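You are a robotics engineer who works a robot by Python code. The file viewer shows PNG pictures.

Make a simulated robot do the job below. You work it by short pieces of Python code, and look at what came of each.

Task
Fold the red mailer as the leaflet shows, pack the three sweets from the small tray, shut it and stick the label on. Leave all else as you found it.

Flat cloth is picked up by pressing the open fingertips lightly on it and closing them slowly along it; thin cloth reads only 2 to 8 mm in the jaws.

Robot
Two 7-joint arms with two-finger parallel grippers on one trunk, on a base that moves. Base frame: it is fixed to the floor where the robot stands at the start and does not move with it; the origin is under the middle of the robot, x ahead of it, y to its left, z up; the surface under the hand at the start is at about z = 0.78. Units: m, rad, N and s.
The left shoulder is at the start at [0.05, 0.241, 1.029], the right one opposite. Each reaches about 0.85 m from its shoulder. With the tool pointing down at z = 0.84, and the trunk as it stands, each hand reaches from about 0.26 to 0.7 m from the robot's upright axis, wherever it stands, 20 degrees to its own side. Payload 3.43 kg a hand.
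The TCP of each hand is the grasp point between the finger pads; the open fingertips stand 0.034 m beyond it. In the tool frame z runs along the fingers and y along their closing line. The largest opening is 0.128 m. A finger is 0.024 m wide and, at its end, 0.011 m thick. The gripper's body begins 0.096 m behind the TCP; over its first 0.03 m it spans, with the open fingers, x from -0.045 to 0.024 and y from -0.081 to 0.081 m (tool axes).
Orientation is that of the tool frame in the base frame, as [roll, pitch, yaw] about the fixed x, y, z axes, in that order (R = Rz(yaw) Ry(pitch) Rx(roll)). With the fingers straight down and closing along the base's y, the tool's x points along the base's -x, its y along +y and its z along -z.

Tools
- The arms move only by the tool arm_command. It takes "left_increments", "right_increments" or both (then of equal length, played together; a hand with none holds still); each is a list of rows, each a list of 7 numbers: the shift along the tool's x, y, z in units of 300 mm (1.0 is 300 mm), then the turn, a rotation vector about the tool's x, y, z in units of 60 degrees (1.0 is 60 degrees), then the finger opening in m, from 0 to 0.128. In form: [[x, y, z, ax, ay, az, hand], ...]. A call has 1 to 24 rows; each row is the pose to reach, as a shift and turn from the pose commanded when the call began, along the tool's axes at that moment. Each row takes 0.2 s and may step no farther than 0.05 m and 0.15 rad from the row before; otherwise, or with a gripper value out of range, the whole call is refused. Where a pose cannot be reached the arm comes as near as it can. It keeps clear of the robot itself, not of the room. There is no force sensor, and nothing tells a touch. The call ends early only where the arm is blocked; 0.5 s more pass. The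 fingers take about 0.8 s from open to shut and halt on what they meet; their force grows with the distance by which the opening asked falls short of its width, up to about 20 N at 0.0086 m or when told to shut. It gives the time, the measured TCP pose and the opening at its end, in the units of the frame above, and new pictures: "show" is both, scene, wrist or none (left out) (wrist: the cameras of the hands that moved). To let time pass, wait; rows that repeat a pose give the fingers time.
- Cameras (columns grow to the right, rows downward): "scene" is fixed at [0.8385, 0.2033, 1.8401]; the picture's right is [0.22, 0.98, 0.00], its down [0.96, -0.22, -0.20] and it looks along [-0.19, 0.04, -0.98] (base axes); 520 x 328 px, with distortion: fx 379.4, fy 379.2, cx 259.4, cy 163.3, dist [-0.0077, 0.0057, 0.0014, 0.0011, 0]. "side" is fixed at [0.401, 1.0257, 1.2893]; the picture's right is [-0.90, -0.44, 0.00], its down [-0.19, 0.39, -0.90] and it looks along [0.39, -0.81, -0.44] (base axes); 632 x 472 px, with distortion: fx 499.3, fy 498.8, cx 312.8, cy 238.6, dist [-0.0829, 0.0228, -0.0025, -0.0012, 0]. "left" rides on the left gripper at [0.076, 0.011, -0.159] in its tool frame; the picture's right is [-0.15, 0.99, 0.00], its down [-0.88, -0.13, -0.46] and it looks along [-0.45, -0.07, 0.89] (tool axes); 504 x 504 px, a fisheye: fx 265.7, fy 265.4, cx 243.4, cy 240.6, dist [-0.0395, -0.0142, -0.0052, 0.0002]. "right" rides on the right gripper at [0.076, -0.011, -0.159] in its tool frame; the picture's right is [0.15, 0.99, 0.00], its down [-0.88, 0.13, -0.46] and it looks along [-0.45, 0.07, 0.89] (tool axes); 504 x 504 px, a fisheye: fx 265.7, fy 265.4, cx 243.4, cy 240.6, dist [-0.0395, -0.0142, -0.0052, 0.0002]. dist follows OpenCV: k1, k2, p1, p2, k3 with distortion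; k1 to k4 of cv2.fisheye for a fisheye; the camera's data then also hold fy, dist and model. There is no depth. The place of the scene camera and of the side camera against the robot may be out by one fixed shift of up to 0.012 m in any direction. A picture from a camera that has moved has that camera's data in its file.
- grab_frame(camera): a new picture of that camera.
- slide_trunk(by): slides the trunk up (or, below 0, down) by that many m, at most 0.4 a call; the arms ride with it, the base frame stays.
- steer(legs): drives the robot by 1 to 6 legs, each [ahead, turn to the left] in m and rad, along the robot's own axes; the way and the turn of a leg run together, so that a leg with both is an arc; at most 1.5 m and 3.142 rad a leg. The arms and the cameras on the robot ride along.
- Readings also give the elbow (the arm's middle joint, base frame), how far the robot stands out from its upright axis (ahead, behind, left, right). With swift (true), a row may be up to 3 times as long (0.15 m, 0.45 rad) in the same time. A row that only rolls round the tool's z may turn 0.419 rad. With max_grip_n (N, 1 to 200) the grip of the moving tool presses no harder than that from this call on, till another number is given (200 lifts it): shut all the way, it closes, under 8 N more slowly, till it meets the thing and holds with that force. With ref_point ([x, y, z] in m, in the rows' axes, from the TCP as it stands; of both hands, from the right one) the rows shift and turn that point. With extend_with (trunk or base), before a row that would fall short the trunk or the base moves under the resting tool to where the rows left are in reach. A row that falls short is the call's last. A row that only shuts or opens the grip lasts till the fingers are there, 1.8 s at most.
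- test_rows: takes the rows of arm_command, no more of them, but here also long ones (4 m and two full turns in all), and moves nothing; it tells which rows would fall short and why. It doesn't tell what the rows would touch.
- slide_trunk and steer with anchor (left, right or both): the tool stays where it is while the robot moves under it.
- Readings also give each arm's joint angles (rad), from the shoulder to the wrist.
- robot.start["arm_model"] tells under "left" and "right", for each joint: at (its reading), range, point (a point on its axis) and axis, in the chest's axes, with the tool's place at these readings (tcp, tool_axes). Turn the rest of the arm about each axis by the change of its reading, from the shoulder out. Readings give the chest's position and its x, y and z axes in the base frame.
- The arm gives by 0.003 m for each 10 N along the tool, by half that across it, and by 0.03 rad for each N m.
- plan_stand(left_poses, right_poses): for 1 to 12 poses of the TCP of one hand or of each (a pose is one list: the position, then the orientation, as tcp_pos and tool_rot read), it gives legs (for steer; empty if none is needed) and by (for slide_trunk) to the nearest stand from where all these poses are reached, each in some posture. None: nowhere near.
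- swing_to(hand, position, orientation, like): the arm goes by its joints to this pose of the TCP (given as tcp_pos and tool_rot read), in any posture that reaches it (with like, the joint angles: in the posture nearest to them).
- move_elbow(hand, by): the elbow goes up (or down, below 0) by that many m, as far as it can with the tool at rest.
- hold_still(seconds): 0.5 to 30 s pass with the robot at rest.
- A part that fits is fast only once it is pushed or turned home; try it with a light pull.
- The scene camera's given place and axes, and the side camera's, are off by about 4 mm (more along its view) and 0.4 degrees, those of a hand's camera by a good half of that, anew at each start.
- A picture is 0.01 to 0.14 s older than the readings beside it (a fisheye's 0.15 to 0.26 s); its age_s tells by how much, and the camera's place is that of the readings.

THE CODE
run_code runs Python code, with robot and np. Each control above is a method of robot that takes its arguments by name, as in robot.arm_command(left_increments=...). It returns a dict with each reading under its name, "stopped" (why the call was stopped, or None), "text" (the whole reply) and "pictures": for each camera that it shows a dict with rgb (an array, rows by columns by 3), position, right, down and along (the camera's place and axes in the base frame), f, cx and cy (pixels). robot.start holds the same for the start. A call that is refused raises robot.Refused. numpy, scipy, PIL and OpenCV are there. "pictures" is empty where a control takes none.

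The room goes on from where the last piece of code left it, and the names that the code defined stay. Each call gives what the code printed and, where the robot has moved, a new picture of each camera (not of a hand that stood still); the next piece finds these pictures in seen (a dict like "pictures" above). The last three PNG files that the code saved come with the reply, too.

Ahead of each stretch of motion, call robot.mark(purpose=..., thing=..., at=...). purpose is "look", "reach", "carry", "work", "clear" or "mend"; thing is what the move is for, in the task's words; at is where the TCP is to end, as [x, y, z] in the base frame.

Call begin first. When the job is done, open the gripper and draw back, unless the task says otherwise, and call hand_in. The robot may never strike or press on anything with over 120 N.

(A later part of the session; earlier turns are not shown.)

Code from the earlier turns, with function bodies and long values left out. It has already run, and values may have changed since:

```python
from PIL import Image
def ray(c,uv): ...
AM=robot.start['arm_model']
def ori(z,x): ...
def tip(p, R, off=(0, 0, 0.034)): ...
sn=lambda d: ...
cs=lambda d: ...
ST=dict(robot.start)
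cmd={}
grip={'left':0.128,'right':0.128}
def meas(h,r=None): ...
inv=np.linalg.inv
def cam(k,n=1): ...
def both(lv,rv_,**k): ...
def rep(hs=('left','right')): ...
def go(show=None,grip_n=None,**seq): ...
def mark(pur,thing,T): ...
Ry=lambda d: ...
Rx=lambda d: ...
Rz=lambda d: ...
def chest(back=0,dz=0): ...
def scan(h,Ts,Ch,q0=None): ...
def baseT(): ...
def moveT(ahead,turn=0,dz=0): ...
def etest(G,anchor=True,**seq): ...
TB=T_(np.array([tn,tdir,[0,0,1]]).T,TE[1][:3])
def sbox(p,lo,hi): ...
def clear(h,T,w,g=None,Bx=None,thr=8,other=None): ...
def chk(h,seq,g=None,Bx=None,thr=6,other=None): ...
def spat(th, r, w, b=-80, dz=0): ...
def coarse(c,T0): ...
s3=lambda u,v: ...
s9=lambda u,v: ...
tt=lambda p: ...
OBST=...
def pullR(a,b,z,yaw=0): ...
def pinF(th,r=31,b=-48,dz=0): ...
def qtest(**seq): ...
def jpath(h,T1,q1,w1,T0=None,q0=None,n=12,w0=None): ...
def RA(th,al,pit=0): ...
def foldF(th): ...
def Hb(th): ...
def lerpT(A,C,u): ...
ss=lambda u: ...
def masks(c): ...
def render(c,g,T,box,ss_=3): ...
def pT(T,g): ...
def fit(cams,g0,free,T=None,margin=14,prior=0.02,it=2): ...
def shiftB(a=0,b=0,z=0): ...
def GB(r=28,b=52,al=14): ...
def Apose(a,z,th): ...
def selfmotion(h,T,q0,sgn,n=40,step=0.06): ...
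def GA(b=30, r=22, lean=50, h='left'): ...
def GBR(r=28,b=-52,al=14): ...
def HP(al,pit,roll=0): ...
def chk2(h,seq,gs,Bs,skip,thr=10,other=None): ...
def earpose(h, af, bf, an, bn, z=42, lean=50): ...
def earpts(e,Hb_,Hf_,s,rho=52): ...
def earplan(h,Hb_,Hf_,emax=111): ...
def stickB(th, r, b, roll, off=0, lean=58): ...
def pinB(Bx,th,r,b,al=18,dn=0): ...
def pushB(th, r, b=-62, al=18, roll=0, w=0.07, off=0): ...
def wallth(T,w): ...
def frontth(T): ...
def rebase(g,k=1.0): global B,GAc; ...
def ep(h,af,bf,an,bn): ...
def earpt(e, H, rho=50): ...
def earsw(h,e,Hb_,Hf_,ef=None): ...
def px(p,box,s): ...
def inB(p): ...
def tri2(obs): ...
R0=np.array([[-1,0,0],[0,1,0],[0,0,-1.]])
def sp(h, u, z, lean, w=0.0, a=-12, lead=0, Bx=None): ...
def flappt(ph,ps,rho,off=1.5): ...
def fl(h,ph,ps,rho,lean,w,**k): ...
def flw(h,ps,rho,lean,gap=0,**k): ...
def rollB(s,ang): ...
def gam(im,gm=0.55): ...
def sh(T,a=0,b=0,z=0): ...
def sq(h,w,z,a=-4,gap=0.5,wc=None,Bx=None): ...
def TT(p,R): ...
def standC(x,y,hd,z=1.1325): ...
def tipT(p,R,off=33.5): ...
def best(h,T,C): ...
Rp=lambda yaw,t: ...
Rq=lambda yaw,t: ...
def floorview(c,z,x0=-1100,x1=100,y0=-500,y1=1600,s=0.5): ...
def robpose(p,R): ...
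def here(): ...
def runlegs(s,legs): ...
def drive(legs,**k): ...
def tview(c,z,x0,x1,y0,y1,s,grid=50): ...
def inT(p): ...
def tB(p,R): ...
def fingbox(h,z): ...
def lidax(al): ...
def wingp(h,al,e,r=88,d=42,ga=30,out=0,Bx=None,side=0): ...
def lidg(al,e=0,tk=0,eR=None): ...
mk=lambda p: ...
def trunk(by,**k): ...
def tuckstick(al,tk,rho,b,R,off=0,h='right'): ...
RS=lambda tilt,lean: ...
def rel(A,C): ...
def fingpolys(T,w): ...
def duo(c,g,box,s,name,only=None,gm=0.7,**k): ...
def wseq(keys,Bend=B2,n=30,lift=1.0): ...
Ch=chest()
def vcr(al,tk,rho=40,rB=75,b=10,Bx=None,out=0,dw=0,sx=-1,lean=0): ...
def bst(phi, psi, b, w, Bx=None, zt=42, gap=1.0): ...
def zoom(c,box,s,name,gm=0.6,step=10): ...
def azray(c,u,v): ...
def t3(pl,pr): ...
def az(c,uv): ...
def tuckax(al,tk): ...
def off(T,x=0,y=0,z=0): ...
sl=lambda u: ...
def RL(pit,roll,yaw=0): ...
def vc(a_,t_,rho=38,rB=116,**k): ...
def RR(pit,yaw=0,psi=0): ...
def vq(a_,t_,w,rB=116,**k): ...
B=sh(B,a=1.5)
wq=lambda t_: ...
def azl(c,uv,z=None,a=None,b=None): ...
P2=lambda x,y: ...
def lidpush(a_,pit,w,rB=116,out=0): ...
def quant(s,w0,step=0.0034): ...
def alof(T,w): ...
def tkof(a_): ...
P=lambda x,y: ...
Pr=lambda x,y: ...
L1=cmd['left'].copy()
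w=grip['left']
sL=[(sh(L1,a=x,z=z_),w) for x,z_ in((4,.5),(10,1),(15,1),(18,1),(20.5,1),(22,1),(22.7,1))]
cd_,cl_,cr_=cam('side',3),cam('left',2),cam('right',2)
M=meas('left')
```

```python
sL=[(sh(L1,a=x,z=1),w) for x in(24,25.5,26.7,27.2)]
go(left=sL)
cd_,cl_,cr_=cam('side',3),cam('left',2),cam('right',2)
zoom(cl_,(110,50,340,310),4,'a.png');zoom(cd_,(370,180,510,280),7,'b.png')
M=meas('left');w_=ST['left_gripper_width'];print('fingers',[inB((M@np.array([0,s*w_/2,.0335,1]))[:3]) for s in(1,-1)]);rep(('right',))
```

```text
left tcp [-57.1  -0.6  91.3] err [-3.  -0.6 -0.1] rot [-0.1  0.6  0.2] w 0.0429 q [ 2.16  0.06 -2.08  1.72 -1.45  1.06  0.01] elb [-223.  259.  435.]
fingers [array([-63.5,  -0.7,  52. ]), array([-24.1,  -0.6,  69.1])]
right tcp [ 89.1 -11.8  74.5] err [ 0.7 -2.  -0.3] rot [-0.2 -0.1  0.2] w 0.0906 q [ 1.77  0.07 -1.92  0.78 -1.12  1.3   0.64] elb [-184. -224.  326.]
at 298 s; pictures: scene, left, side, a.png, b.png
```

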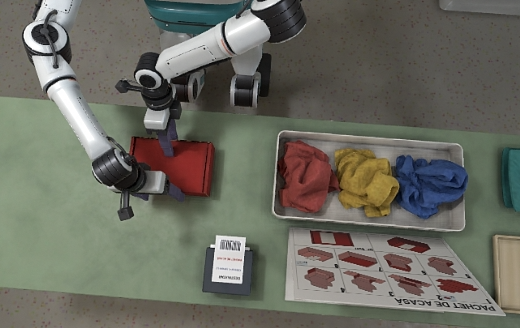

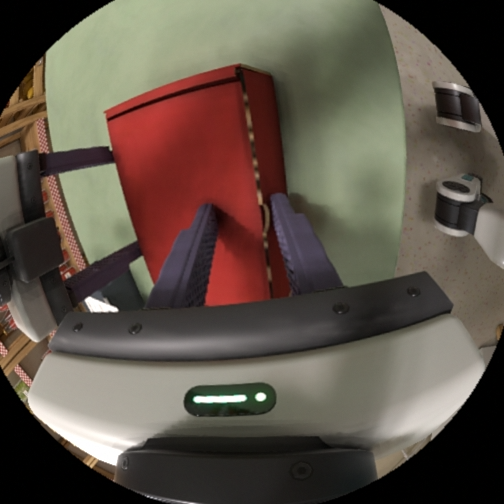

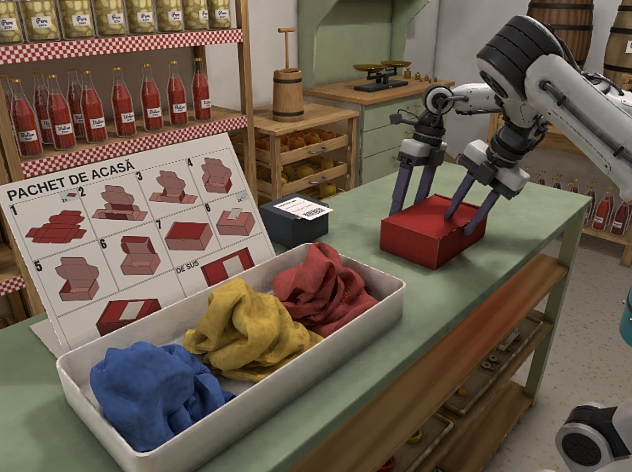

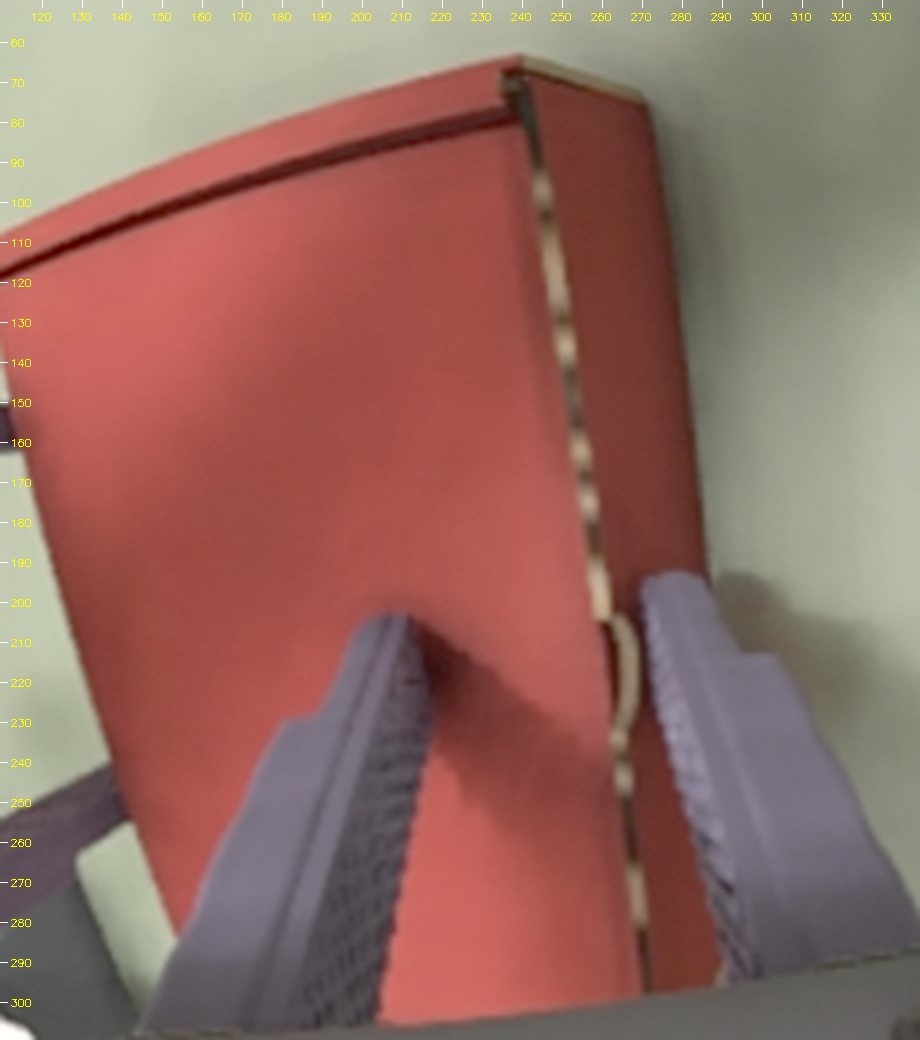

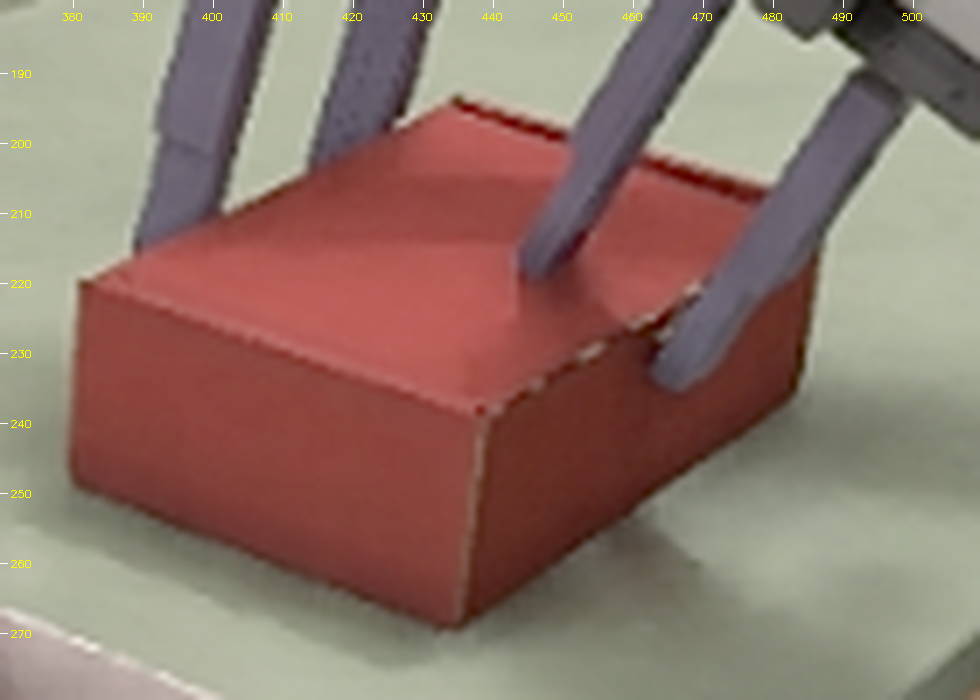

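```python
cd_=cam('side',8);cs_=cam('scene',8);cr_=cam('right',4)
Image.fromarray(cd_['rgb']).crop((70,180,290,345)).resize((1320,990),Image.LANCZOS).save('a.png')
im=Image.fromarray(cs_['rgb']).crop((280,220,500,315)).rotate(180).resize((1540,665),Image.LANCZOS);im.save('b.png')
A=Image.fromarray(cr_['rgb']).crop((0,0,180,130)).resize((900,650),Image.LANCZOS);C=Image.fromarray(cd_['rgb']).crop((250,185,345,255)).resize((882,650),Image.LANCZOS)
im=Image.new('RGB',(1782,650));im.paste(A,(0,0));im.paste(C,(900,0));im.save('c.png')
```

```text
at 298 s; pictures: a.png, b.png, c.png
```

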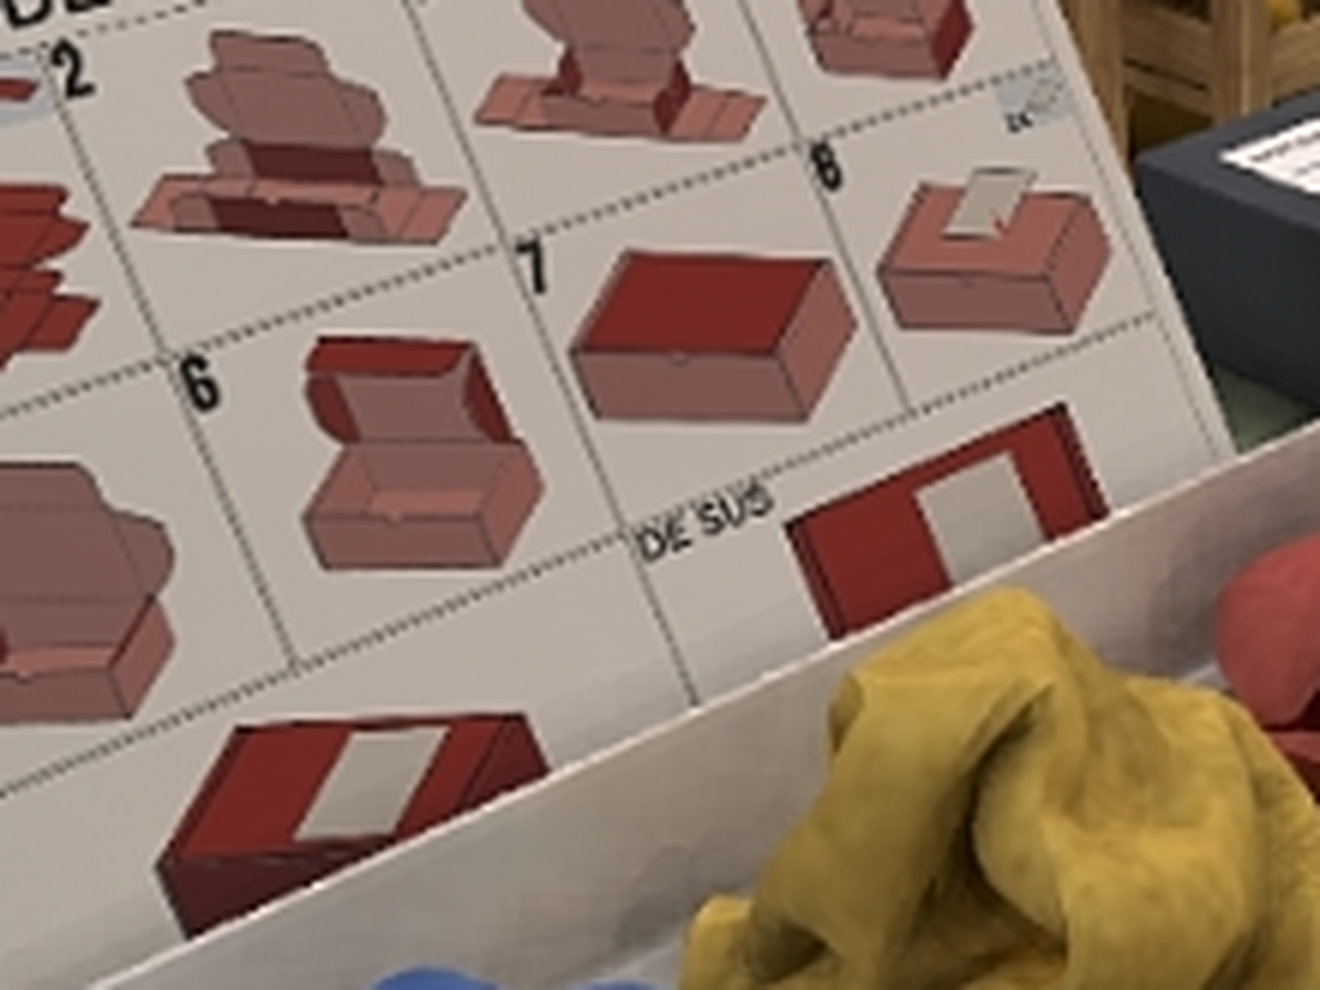

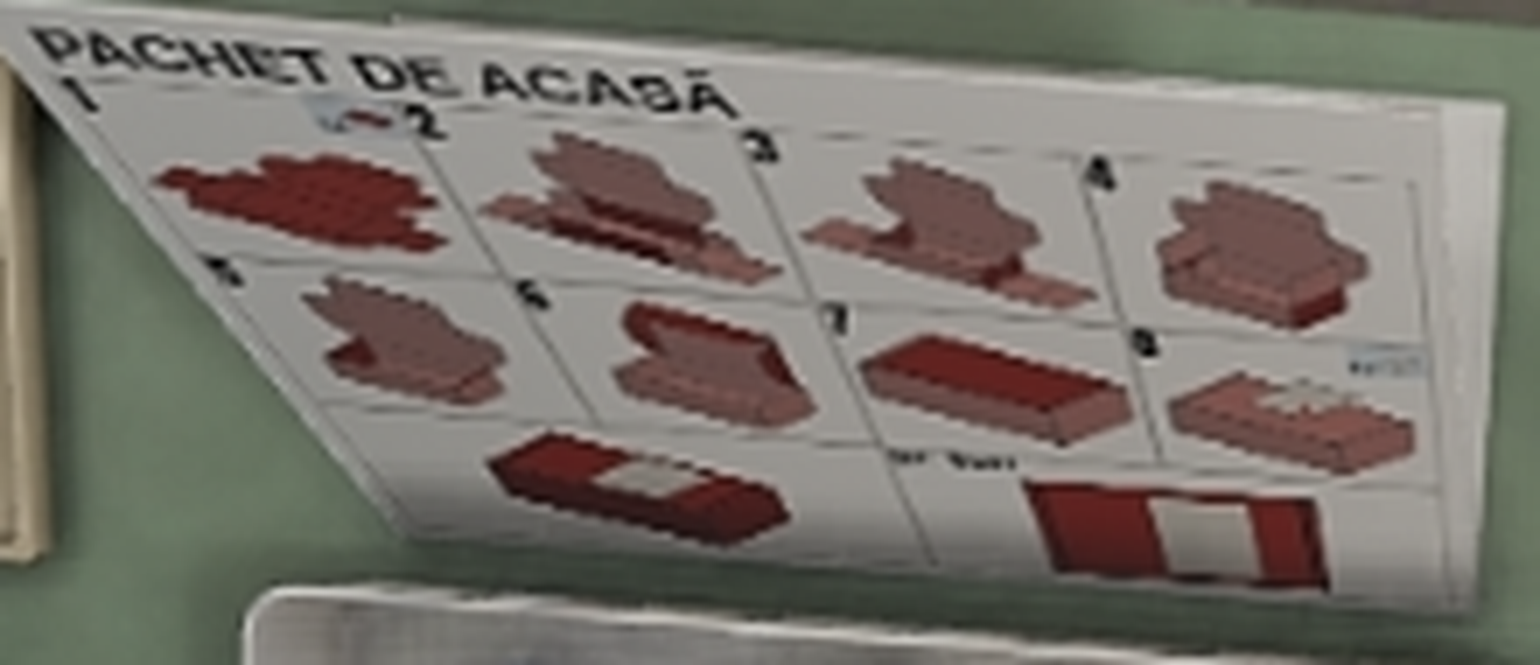

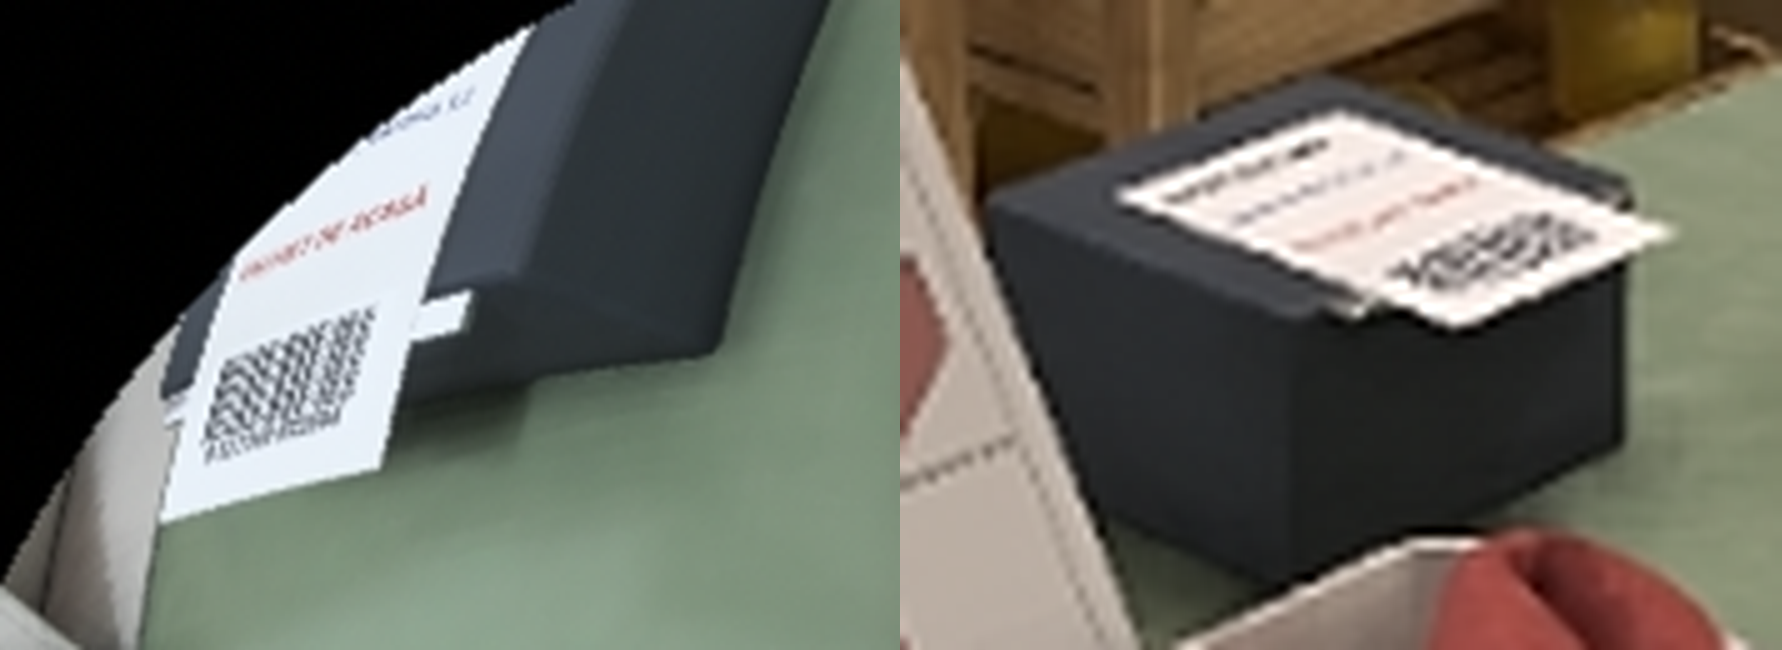

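```python
Pr=lambda x,y:px((x,y),(0,0),5);Pd=lambda x,y:px((x-900,y),(250,185),882/95)
inTf=lambda p:np.round((inv(TB)@np.r_[p,1])[:3]*1000,1)
for nm,a_,b_ in(('lab nr',(381,469),(1675,232)),('lab nl',(159,524),(1457,328)),('bar r near',(464,326),(1632,203)),('bar l near',(166,424),(1357,314))):
    p,e=tri2([(cr_,Pr(*a_)),(cd_,Pd(*b_))]);print(nm,inTf(p),round(e,1))
def onzT(c,uv,z):
    o=(inv(TB)@np.r_[c['position'],1])[:3]*1000;d=TB[:3,:3].T@ray(c,uv);return np.round(o+d*(z-o[2])/d[2],1)
for z in(75,77.5): print(z,[onzT(cr_,Pr(*p),z)[:2] for p in((381,469),(159,524),(464,326),(470,290),(412,338),(520,275))])
print([onzT(cd_,Pd(*p),77.5)[:2] for p in((1675,232),(1457,328),(1116,192),(1338,113))])
zoom(cs_,(195,225,265,300),12,'a.png',gm=0.9)
print(np.round(here()*[1000,1000,57.3],1),ST['chest position'])
```

```text
lab nr [354.4 351.6  77.6] 0.7
lab nl [354.  427.2  77.5] 1.1
bar r near [378.9 340.4  75.2] 1.5
bar l near [377.9 435.7  76.9] 1.6
75 [array([355.6, 355. ]), array([355.4, 432.4]), array([380.4, 342. ]), array([387.6, 343.1]), array([380.5, 355.2]), array([388.3, 331.6])]
77.5 [array([355. , 352.4]), array([354.9, 428.6]), array([379.5, 339.5]), array([386.6, 340.7]), array([379.6, 352.5]), array([387.3, 329.4])]
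[array([353.3, 352. ]), array([352.1, 427.9]), array([468.2, 426.5]), array([466.3, 352.6])]
[-362.3  228.7    0. ] [0.0918, 0.1894, 1.05]
at 298 s; pictures: a.png
```

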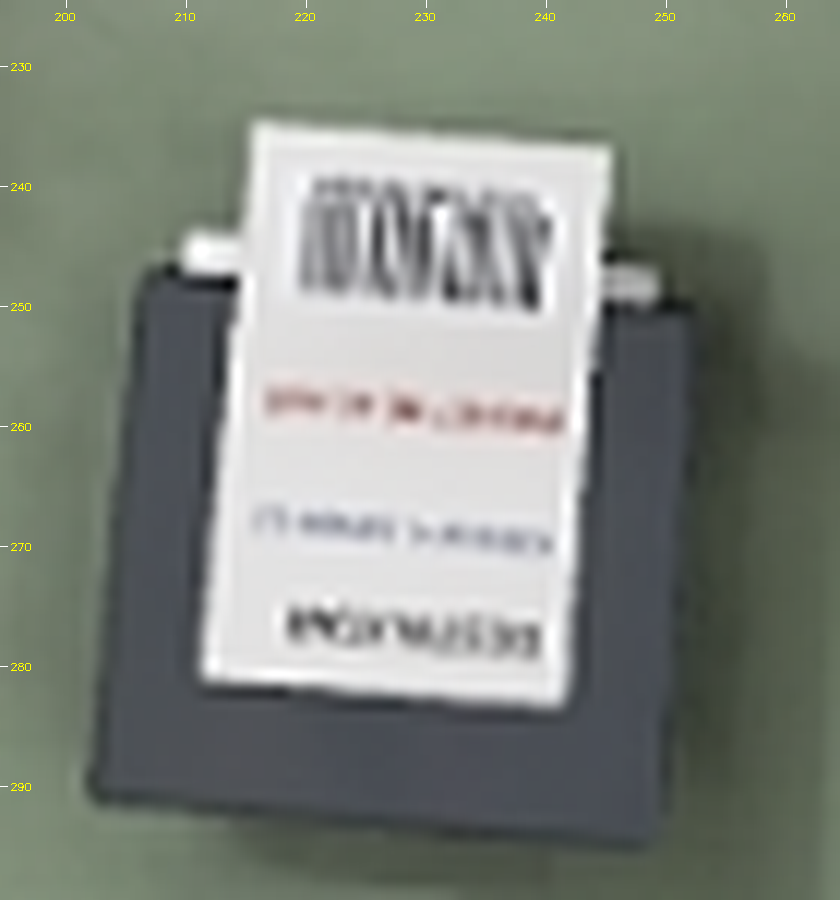

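```python
OBST['disp']=(TB,np.array([386,329,0.]),np.array([494,452,77.]));OBST['bar']=(TB,np.array([378,339,72.]),np.array([387,440,77.]))
print({k:(np.round(v[1]),np.round(v[2])) for k,v in OBST.items()})
Bn=sh(B,a=7)
def LH(pit,yaw=0): return Rz(yaw)@ori((cs(pit),0,-sn(pit)),(0,-1,0))
def LT(x,y,z,pit,yaw=0): return TB@tip((x,y,z),LH(pit,yaw),(0,0,0.0335))
rg=np.array(AM['left']['range'])
def marg(q): return float(np.min(np.minimum(q-rg[:,0],rg[:,1]-q)))
for d in (0,60,120,160):
  for dz in(0,-60,-120):
    C2=moveT(-d/1000,0,dz/1000)@Ch;row=[]
    for pit in(10,14):
        Ts=[LT(250,300,150,35),LT(310,380,100,pit+6),LT(335,390,83,pit),LT(371,390,77.5,pit),LT(360,390,125,pit+5),LT(250,290,135,pit+5),LT(140,188,110,pit),LT(140,188,86,pit),LT(105,188,92,pit)]
        o=scan('left',Ts,C2)
        row.append('p%d e %s m %s'%(pit,round(max(e for q,e,P_ in o),3),[round(marg(q),2) for q,e,P_ in o][2:]))
    print(d,dz,' | '.join(row))
```

```text
{'table': (array([   0, -361,  -30]), array([ 530, 1600,    0])), 'disp': (array([386., 329.,   0.]), array([494., 452.,  77.])), 'tray': (array([ 55, 490,   0]), array([292, 990, 105])), 'leaflet': (array([330, 525,   0]), array([485, 970, 262])), 'cloths': (array([ 55, 490,   0]), array([290, 990, 112])), 'bar': (array([378., 339.,  72.]), array([387., 440.,  77.]))}
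0 0 p10 e 0.028 m [0.0, 0.0, 0.0, 0.16, 0.16, 0.14, 0.09] | p14 e 0.018 m [0.0, 0.0, 0.05, 0.23, 0.22, 0.19, 0.13]
0 -60 p10 e 0.015 m [0.0, 0.0, 0.08, 0.28, 0.23, 0.2, 0.12] | p14 e 0.043 m [0.0, 0.0, 0.21, 0.34, 0.28, 0.25, 0.18]
0 -120 p10 e 0.0 m [0.0, 0.0, 0.25, 0.4, 0.3, 0.27, 0.21] | p14 e 0.0 m [0.09, 0.09, 0.35, 0.49, 0.35, 0.32, 0.26]
60 0 p10 e 0.049 m [0.0, 0.0, 0.0, 0.14, 0.23, 0.19, 0.18] | p14 e 0.017 m [0.0, 0.0, 0.11, 0.22, 0.27, 0.25, 0.23]
60 -60 p10 e 0.137 m [0.0, 0.0, 0.12, 0.26, 0.3, 0.27, 0.25] | p14 e 0.0 m [0.0, 0.0, 0.28, 0.34, 0.35, 0.32, 0.31]
60 -120 p10 e 0.0 m [0.0, 0.0, 0.3, 0.37, 0.38, 0.35, 0.33] | p14 e 0.0 m [0.12, 0.13, 0.35, 0.45, 0.39, 0.37, 0.35]
120 0 p10 e 0.126 m [0.0, 0.0, 0.05, 0.14, 0.2, 0.16, 0.19] | p14 e 0.111 m [0.0, 0.0, 0.23, 0.24, 0.26, 0.22, 0.24]
120 -60 p10 e 0.112 m [0.0, 0.0, 0.22, 0.26, 0.3, 0.26, 0.28] | p14 e 0.0 m [0.02, 0.06, 0.35, 0.35, 0.34, 0.31, 0.33]
120 -120 p10 e 0.0 m [0.03, 0.06, 0.35, 0.38, 0.35, 0.34, 0.35] | p14 e 0.0 m [0.18, 0.24, 0.35, 0.42, 0.4, 0.38, 0.38]
160 0 p10 e 0.12 m [0.0, 0.0, 0.18, 0.16, 0.17, 0.14, 0.16] | p14 e 0.001 m [0.0, 0.07, 0.35, 0.27, 0.24, 0.2, 0.22]
160 -60 p10 e 0.003 m [0.0, 0.0, 0.35, 0.28, 0.27, 0.23, 0.26] | p14 e 0.0 m [0.09, 0.23, 0.35, 0.39, 0.34, 0.3, 0.32]
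160 -120 p10 e 0.0 m [0.08, 0.19, 0.35, 0.4, 0.35, 0.33, 0.35] | p14 e 0.0 m [0.27, 0.35, 0.35, 0.35, 0.36, 0.35, 0.36]
at 298 s; pictures: none, as the robot has not moved
```

```python
print({k:v for k,v in ST.items() if 'joint' not in k and k not in('pictures','text')})
DZ=150;PIT=12
C2=moveT(0,0,-DZ/1000)@Ch
def RT(x,y,z,phi=22,psi=12): return TB@tip((x,y,z),Ry(-phi)@Rx(psi)@Rz(180)@R0,(0,0,0.0335))
PIN=LT(371,390,79,PIT);PRE=off(PIN,z=-36)
Lc=cmd['left'].copy();Rc=cmd['right'].copy()
vL=[(sh(Lc,a=-7,z=3),0.042),(sh(Lc,a=-14,z=35),0.042),(LT(185,250,165,48),0.036),(LT(275,335,215,26),0.032),(sh(PRE,z=DZ),0.03)]
vR=[(sh(Rc,a=6,z=5),0.09),(sh(Rc,a=4,b=-10,z=60),0.085),(RT(235,140,215,16,14),0.06),(RT(205,100,175+DZ,24,14),0.04)]
S=both(vL,vR,v=0.036)
print(len(S['left']),qtest(**S))
gsh=lidg(-1,90,90);gsh.update(back=90,front=90,lid=91)
chk('left',S['left'],gsh,Bn,thr=8,other=S['right']);chk('right',S['right'],gsh,Bn,thr=8)
Ts=[PRE,PIN,LT(380,390,110,20),LT(388,390,140,24),LT(260,290,150,18),LT(140,188,115,14),LT(140,188,86,12),LT(105,188,93,12)]
q0=scan('left',[T for T,w in S['left']],Ch)[-1][0]
for q,e,P_ in scan('left',Ts,C2,q0): print(np.round(q,2),round(e,4),tt((C2@np.r_[P_[3],1])[:3]),tt((C2@np.r_[P_[5],1])[:3]))
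etest(moveT(0,0,-DZ/1000),anchor=False,left=[(sh(T,z=-DZ),w) for T,w in S['left'][::3]]+[(T,0.0) for T in Ts])
for T in Ts: print([(c[0],c[1],float(c[2])) for c in clear('left',T,0.01,gsh,Bn,12)])
```

```text
{'stopped': None, 't': 298.4, 'left_tcp_pos': [0.5434, 0.024, 0.872], 'left_tool_rot': [-2.733, -0.002, -1.875], 'left_gripper_width': 0.0429, 'left_elbow': [0.4642, 0.3218, 1.2158], 'right_tcp_pos': [0.6794, -0.0309, 0.8552], 'right_tool_rot': [-2.971, -0.106, -0.304], 'right_gripper_width': 0.0906, 'right_elbow': [0.3548, -0.151, 1.1069], 'trunk travel left (down, up)': [-0.221, 0.18], 'robot x, y, heading': [0.0936, 0.1891, -0.307], 'stands out': [0.709, 0.28, 0.304, 0.316], 'chest position': [0.0918, 0.1894, 1.05], 'chest axes': [[0.9534, -0.3016, 0.0002], [0.3016, 0.9534, -0.0001], [-0.0001, 0.0001, 1.0]], 'arm_model': {'left': {'at': [1.85127, 0.49393, -1.28526, 1.43867, -1.35996, 2.00992, -2.1129], 'range': [[-1.15192, 2.96706], [-0.40143, 2.56563], [-2.56563, 2.56563], [0.03491, 2.51327], [-2.86234, 2.86234], [-2.00713, 2.00713], [-3.00197, 3.00197]], 'point': [[0.05, 0.1767, 0.0], [0.05, 0.2411, 0.0], [0.1287, 0.2852, 0.0227], [0.3195, 0.3712, 0.0835], [0.3802, 0.3085, 0.1281], [0.4755, 0.1503, 0.2149], [0.4755, 0.1503, 0.1599]], 'axis': [[0.0, -1.0, 0.0], [-0.2768, 0.0, 0.9609], [-0.846, -0.4741, -0.2437], [0.394, -0.248, -0.885], [-0.4674, 0.775, -0.4253], [0.8563, 0.5164, -0.0001], [0.0, 0.0001, 1.0]], 'slides': [False, False, False, False, False, False, False], 'tcp': [0.4755, 0.1503, -0.0211], 'tool_axes': [[-1.0, -0.0005, 0.0], [-0.0005, 1.0, -0.0001], [0.0, -0.0001, -1.0]]}, 'right': {'at': [1.59052, 0.84561, -1.09345, 1.99543, -1.34041, 2.00992, -1.93679], 'range': [[-1.15192, 2.96706], [-0.40143, 2.56563], [-2.56563, 2.56563], [0.03491, 2.51327],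 [-2.86234, 2.86234], [-2.00713, 2.00713], [-3.00197, 3.00197]], 'point': [[0.05, -0.1768, 0.0], [0.05, -0.2412, 0.0], [0.1117, -0.3107, 0.0012], [0.2687, -0.4614, 0.0135], [0.3173, -0.389, 0.0585], [0.3834, -0.2166, 0.1452], [0.3834, -0.2166, 0.0902]], 'axis': [[0.0, -1.0, 0.0], [0.0198, 0.0, -0.9998], [0.6632, -0.7484, 0.0131], [-0.3613, -0.3047, 0.8812], [0.3241, 0.8451, 0.4251], [-0.9337, 0.3581, 0.0001], [-0.0001, -0.0001, -1.0]], 'slides': [False, False, False, False, False, False, False], 'tcp': [0.3834, -0.2166, -0.0908], 'tool_axes': [[-1.0, 0.0001, 0.0001], [0.0001, 1.0, -0.0001], [-0.0001, -0.0001, -1.0]]}}, 'stopped in leg 1': "the robot was blocked (the scanner: something stands in the base's way); the commanded pose is now the measured one", 'right hand out of reach, approached as far as the arm can': 'row 6 (row 6: the arm is stretched; short by 0.007 m and 0.035 rad)'}
12 every row is in reach
0 f+/front:7 f+/tuck:7.1
0 f+/back:7.4 f+/lid:7.4 f-/back:7.3 f-/lid:7.3
[ 2.15  0.56 -2.24  1.87 -2.75  1.01  0.37] 0.0 [-81. 621. 259.] [ 72. 390. 143.]
[ 2.1   0.51 -2.24  1.72 -2.76  0.93  0.37] 0.0 [-67. 606. 249.] [107. 390. 135.]
[ 2.2   0.47 -2.22  1.59 -2.36  0.8   0.07] 0.0 [-78. 597. 277.] [127. 390. 202.]
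[ 2.26  0.43 -2.22  1.46 -2.07  0.76 -0.17] 0.0 [-84. 583. 295.] [142. 390. 250.]
[ 2.41  0.32 -2.12  1.92 -2.24  1.14  0.3 ] 0.0 [-106.  550.  336.] [  4. 290. 233.]
[ 2.42 -0.04 -1.94  2.07 -2.15  1.53  0.64] 0.0 [-105.  437.  347.] [-121.  188.  180.]
[ 2.3  -0.08 -1.96  2.09 -2.27  1.63  0.71] 0.0 [-81. 426. 321.] [-124.  188.  142.]
[ 2.37 -0.11 -1.9   2.16 -2.17  1.68  0.76] 0.0 [-97. 416. 335.] [-159.  188.  149.]
TEST 12 every row is in reach
[]
[('f+', 'bar', 7.6), ('f-', 'bar', 8.7)]
[]
[]
[]
[]
[('f+', 'front', 4.2), ('f+', 'lid', 0.7), ('f+', 'tuck', 6.5)]
[('f+', 'front', 10.7)]
at 298 s; pictures: scene, side
```

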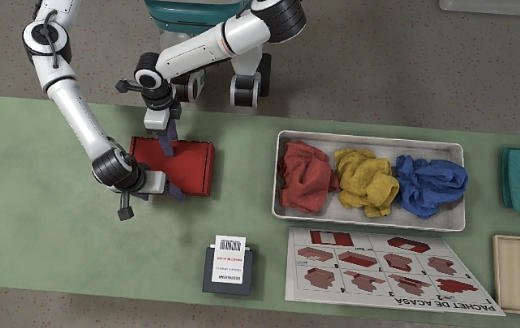

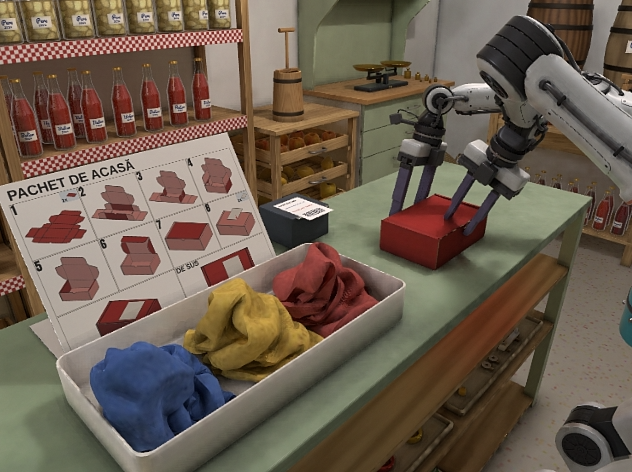

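```python
S=both(vL,vR,v=0.03,w=0.1)
mark('reach','free end of the label on the dispenser',PRE)
go(**S)
B=Bn.copy();g=dict(gsh)
cs_,cd_,cl_,cr_=cam('scene',3),cam('side',3),cam('left',2),cam('right',2)
duo(cd_,g,(370,180,510,280),6,'a.png')
duo(cr_,g,(100,150,400,310),3,'b.png')
```

```text
left tcp [128.3 182.7 243.8] err [-1.2  0.7  0.4] rot [-0.2 -0.1  0.2] w 0.0294 q [ 2.15  0.56 -2.23  1.86 -2.74  1.02  0.37] elb [-253.  414.  408.]
right tcp [  19.6 -116.9  356.4] err [ 1.3 -0.8  1.7] rot [ 0.2 -0.2  0.3] w 0.0453 q [ 2.33  0.53 -1.8   1.29 -1.09  1.44  0.72] elb [-284. -358.  454.]
at 302 s; pictures: scene, right, left, side, a.png, b.png
```

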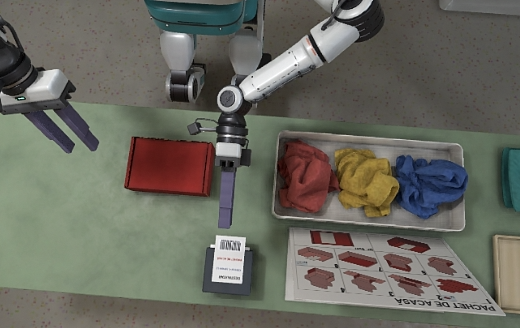

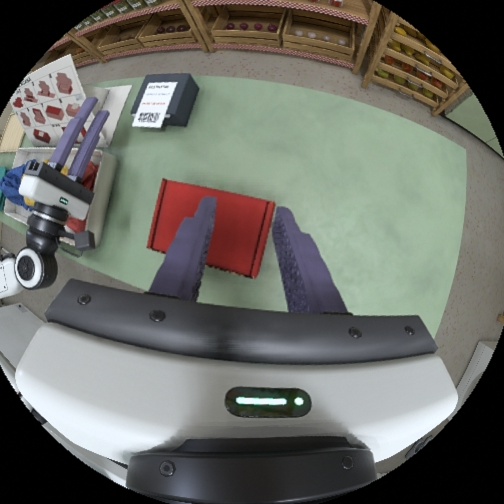

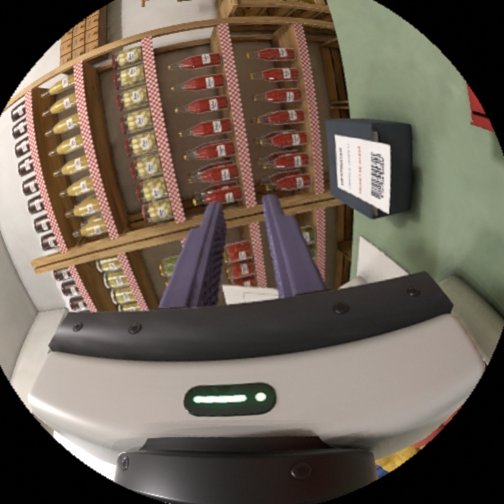

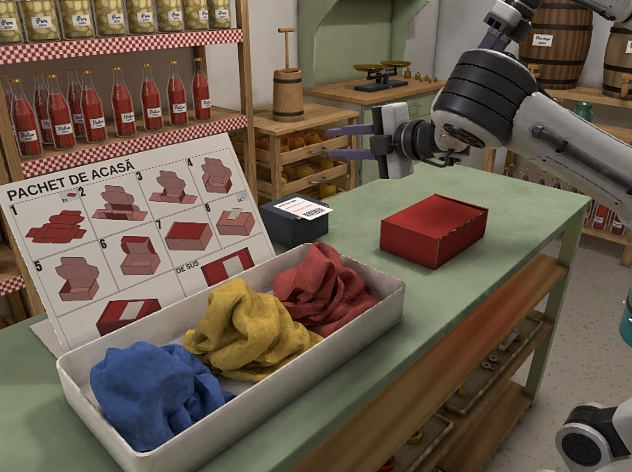

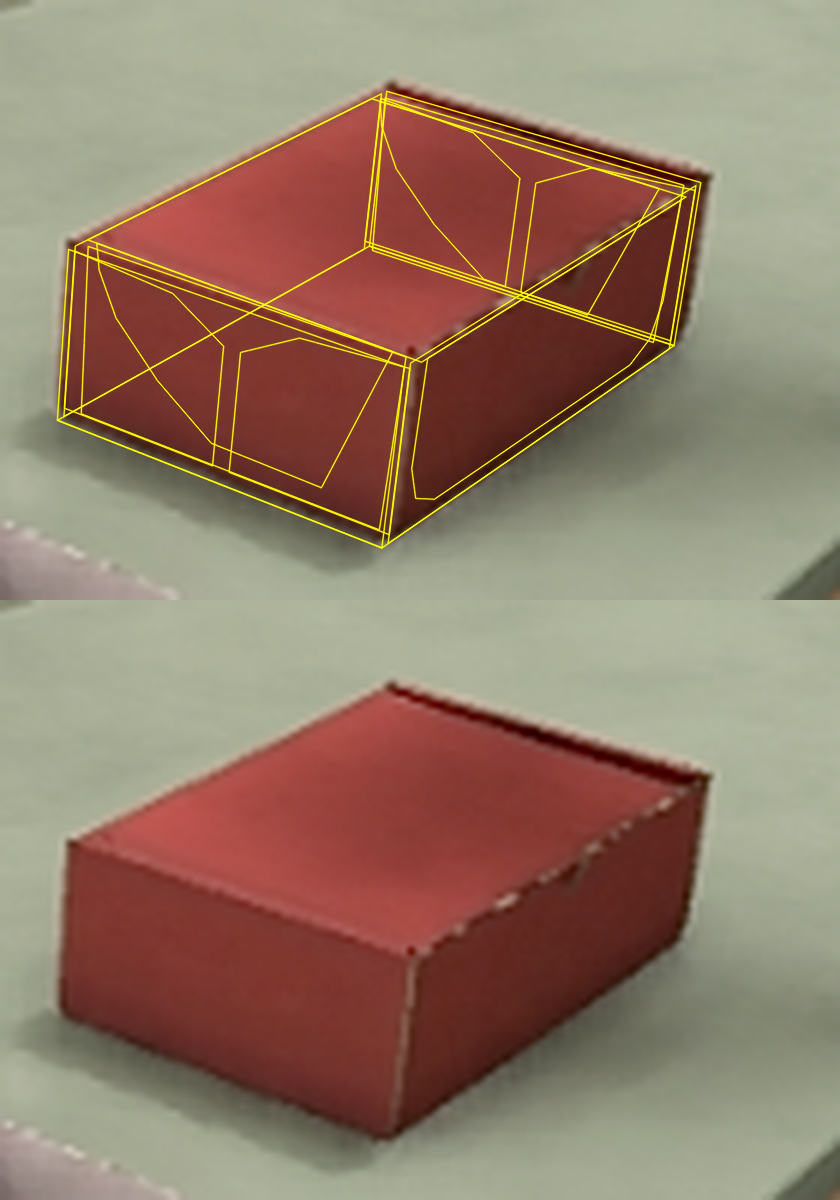

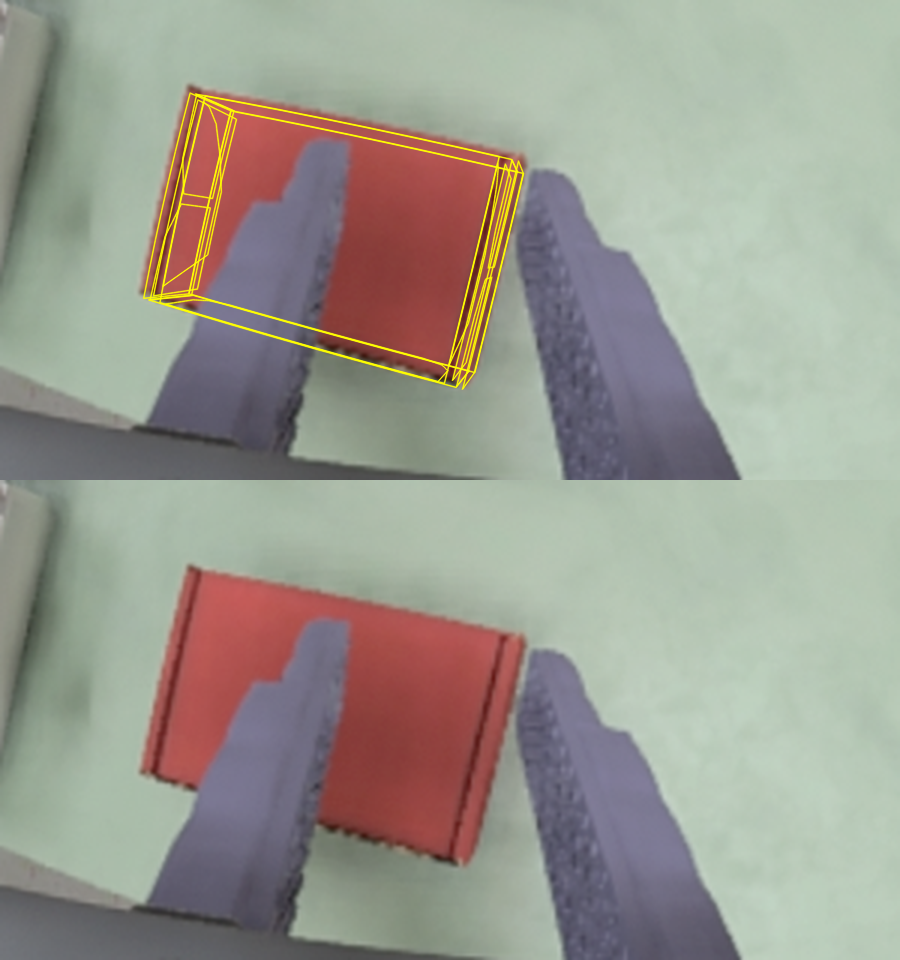

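```python
cl0=cl_
mark('reach','free end of the label on the dispenser',PRE)
trunk(-DZ/1000)
Ch=chest()
cl_,cd_,cr_=cam('left',3),cam('side',3),cam('right',2)
labP=lambda x0=354.5,x1=468.5,z=77.5:np.array([(TB@np.array([x/1000,y/1000,z/1000,1]))[:3] for x,y in((x0,352),(x0,428),(x1,428),(x1,352))])
duo(cl_,None,(170,120,330,310),5,'a.png',fing=('left',),extra=[labP()]+fingpolys(PIN,0.002))
duo(cl0,None,(320,110,420,230),7,'b.png',extra=[labP()])
duo(cd_,None,(250,170,400,270),6,'c.png',fing=('left',),extra=[labP()])
rep()
```

```text
trunk -0.1494 [0.0914, 0.1895, 0.8991]
left [ 0.  -1.7 -0. ]
right [ 1.4 -0.2  2.7]
left tcp [122.8 181.3  94.5] err [0.3 0.3 1.1] rot [-0.1 -0.1  0.1] w 0.0294 q [ 2.15  0.56 -2.23  1.86 -2.74  1.02  0.37] elb [-263.  411.  254.]
right tcp [  12.1 -116.6  207.3] err [ 0.  -0.4  1. ] rot [ 0.  -0.1  0.1] w 0.0405 q [ 2.34  0.52 -1.82  1.29 -1.08  1.43  0.71] elb [-292. -361.  308.]
at 304 s; pictures: scene, right, left, side, a.png, b.png, c.png
```

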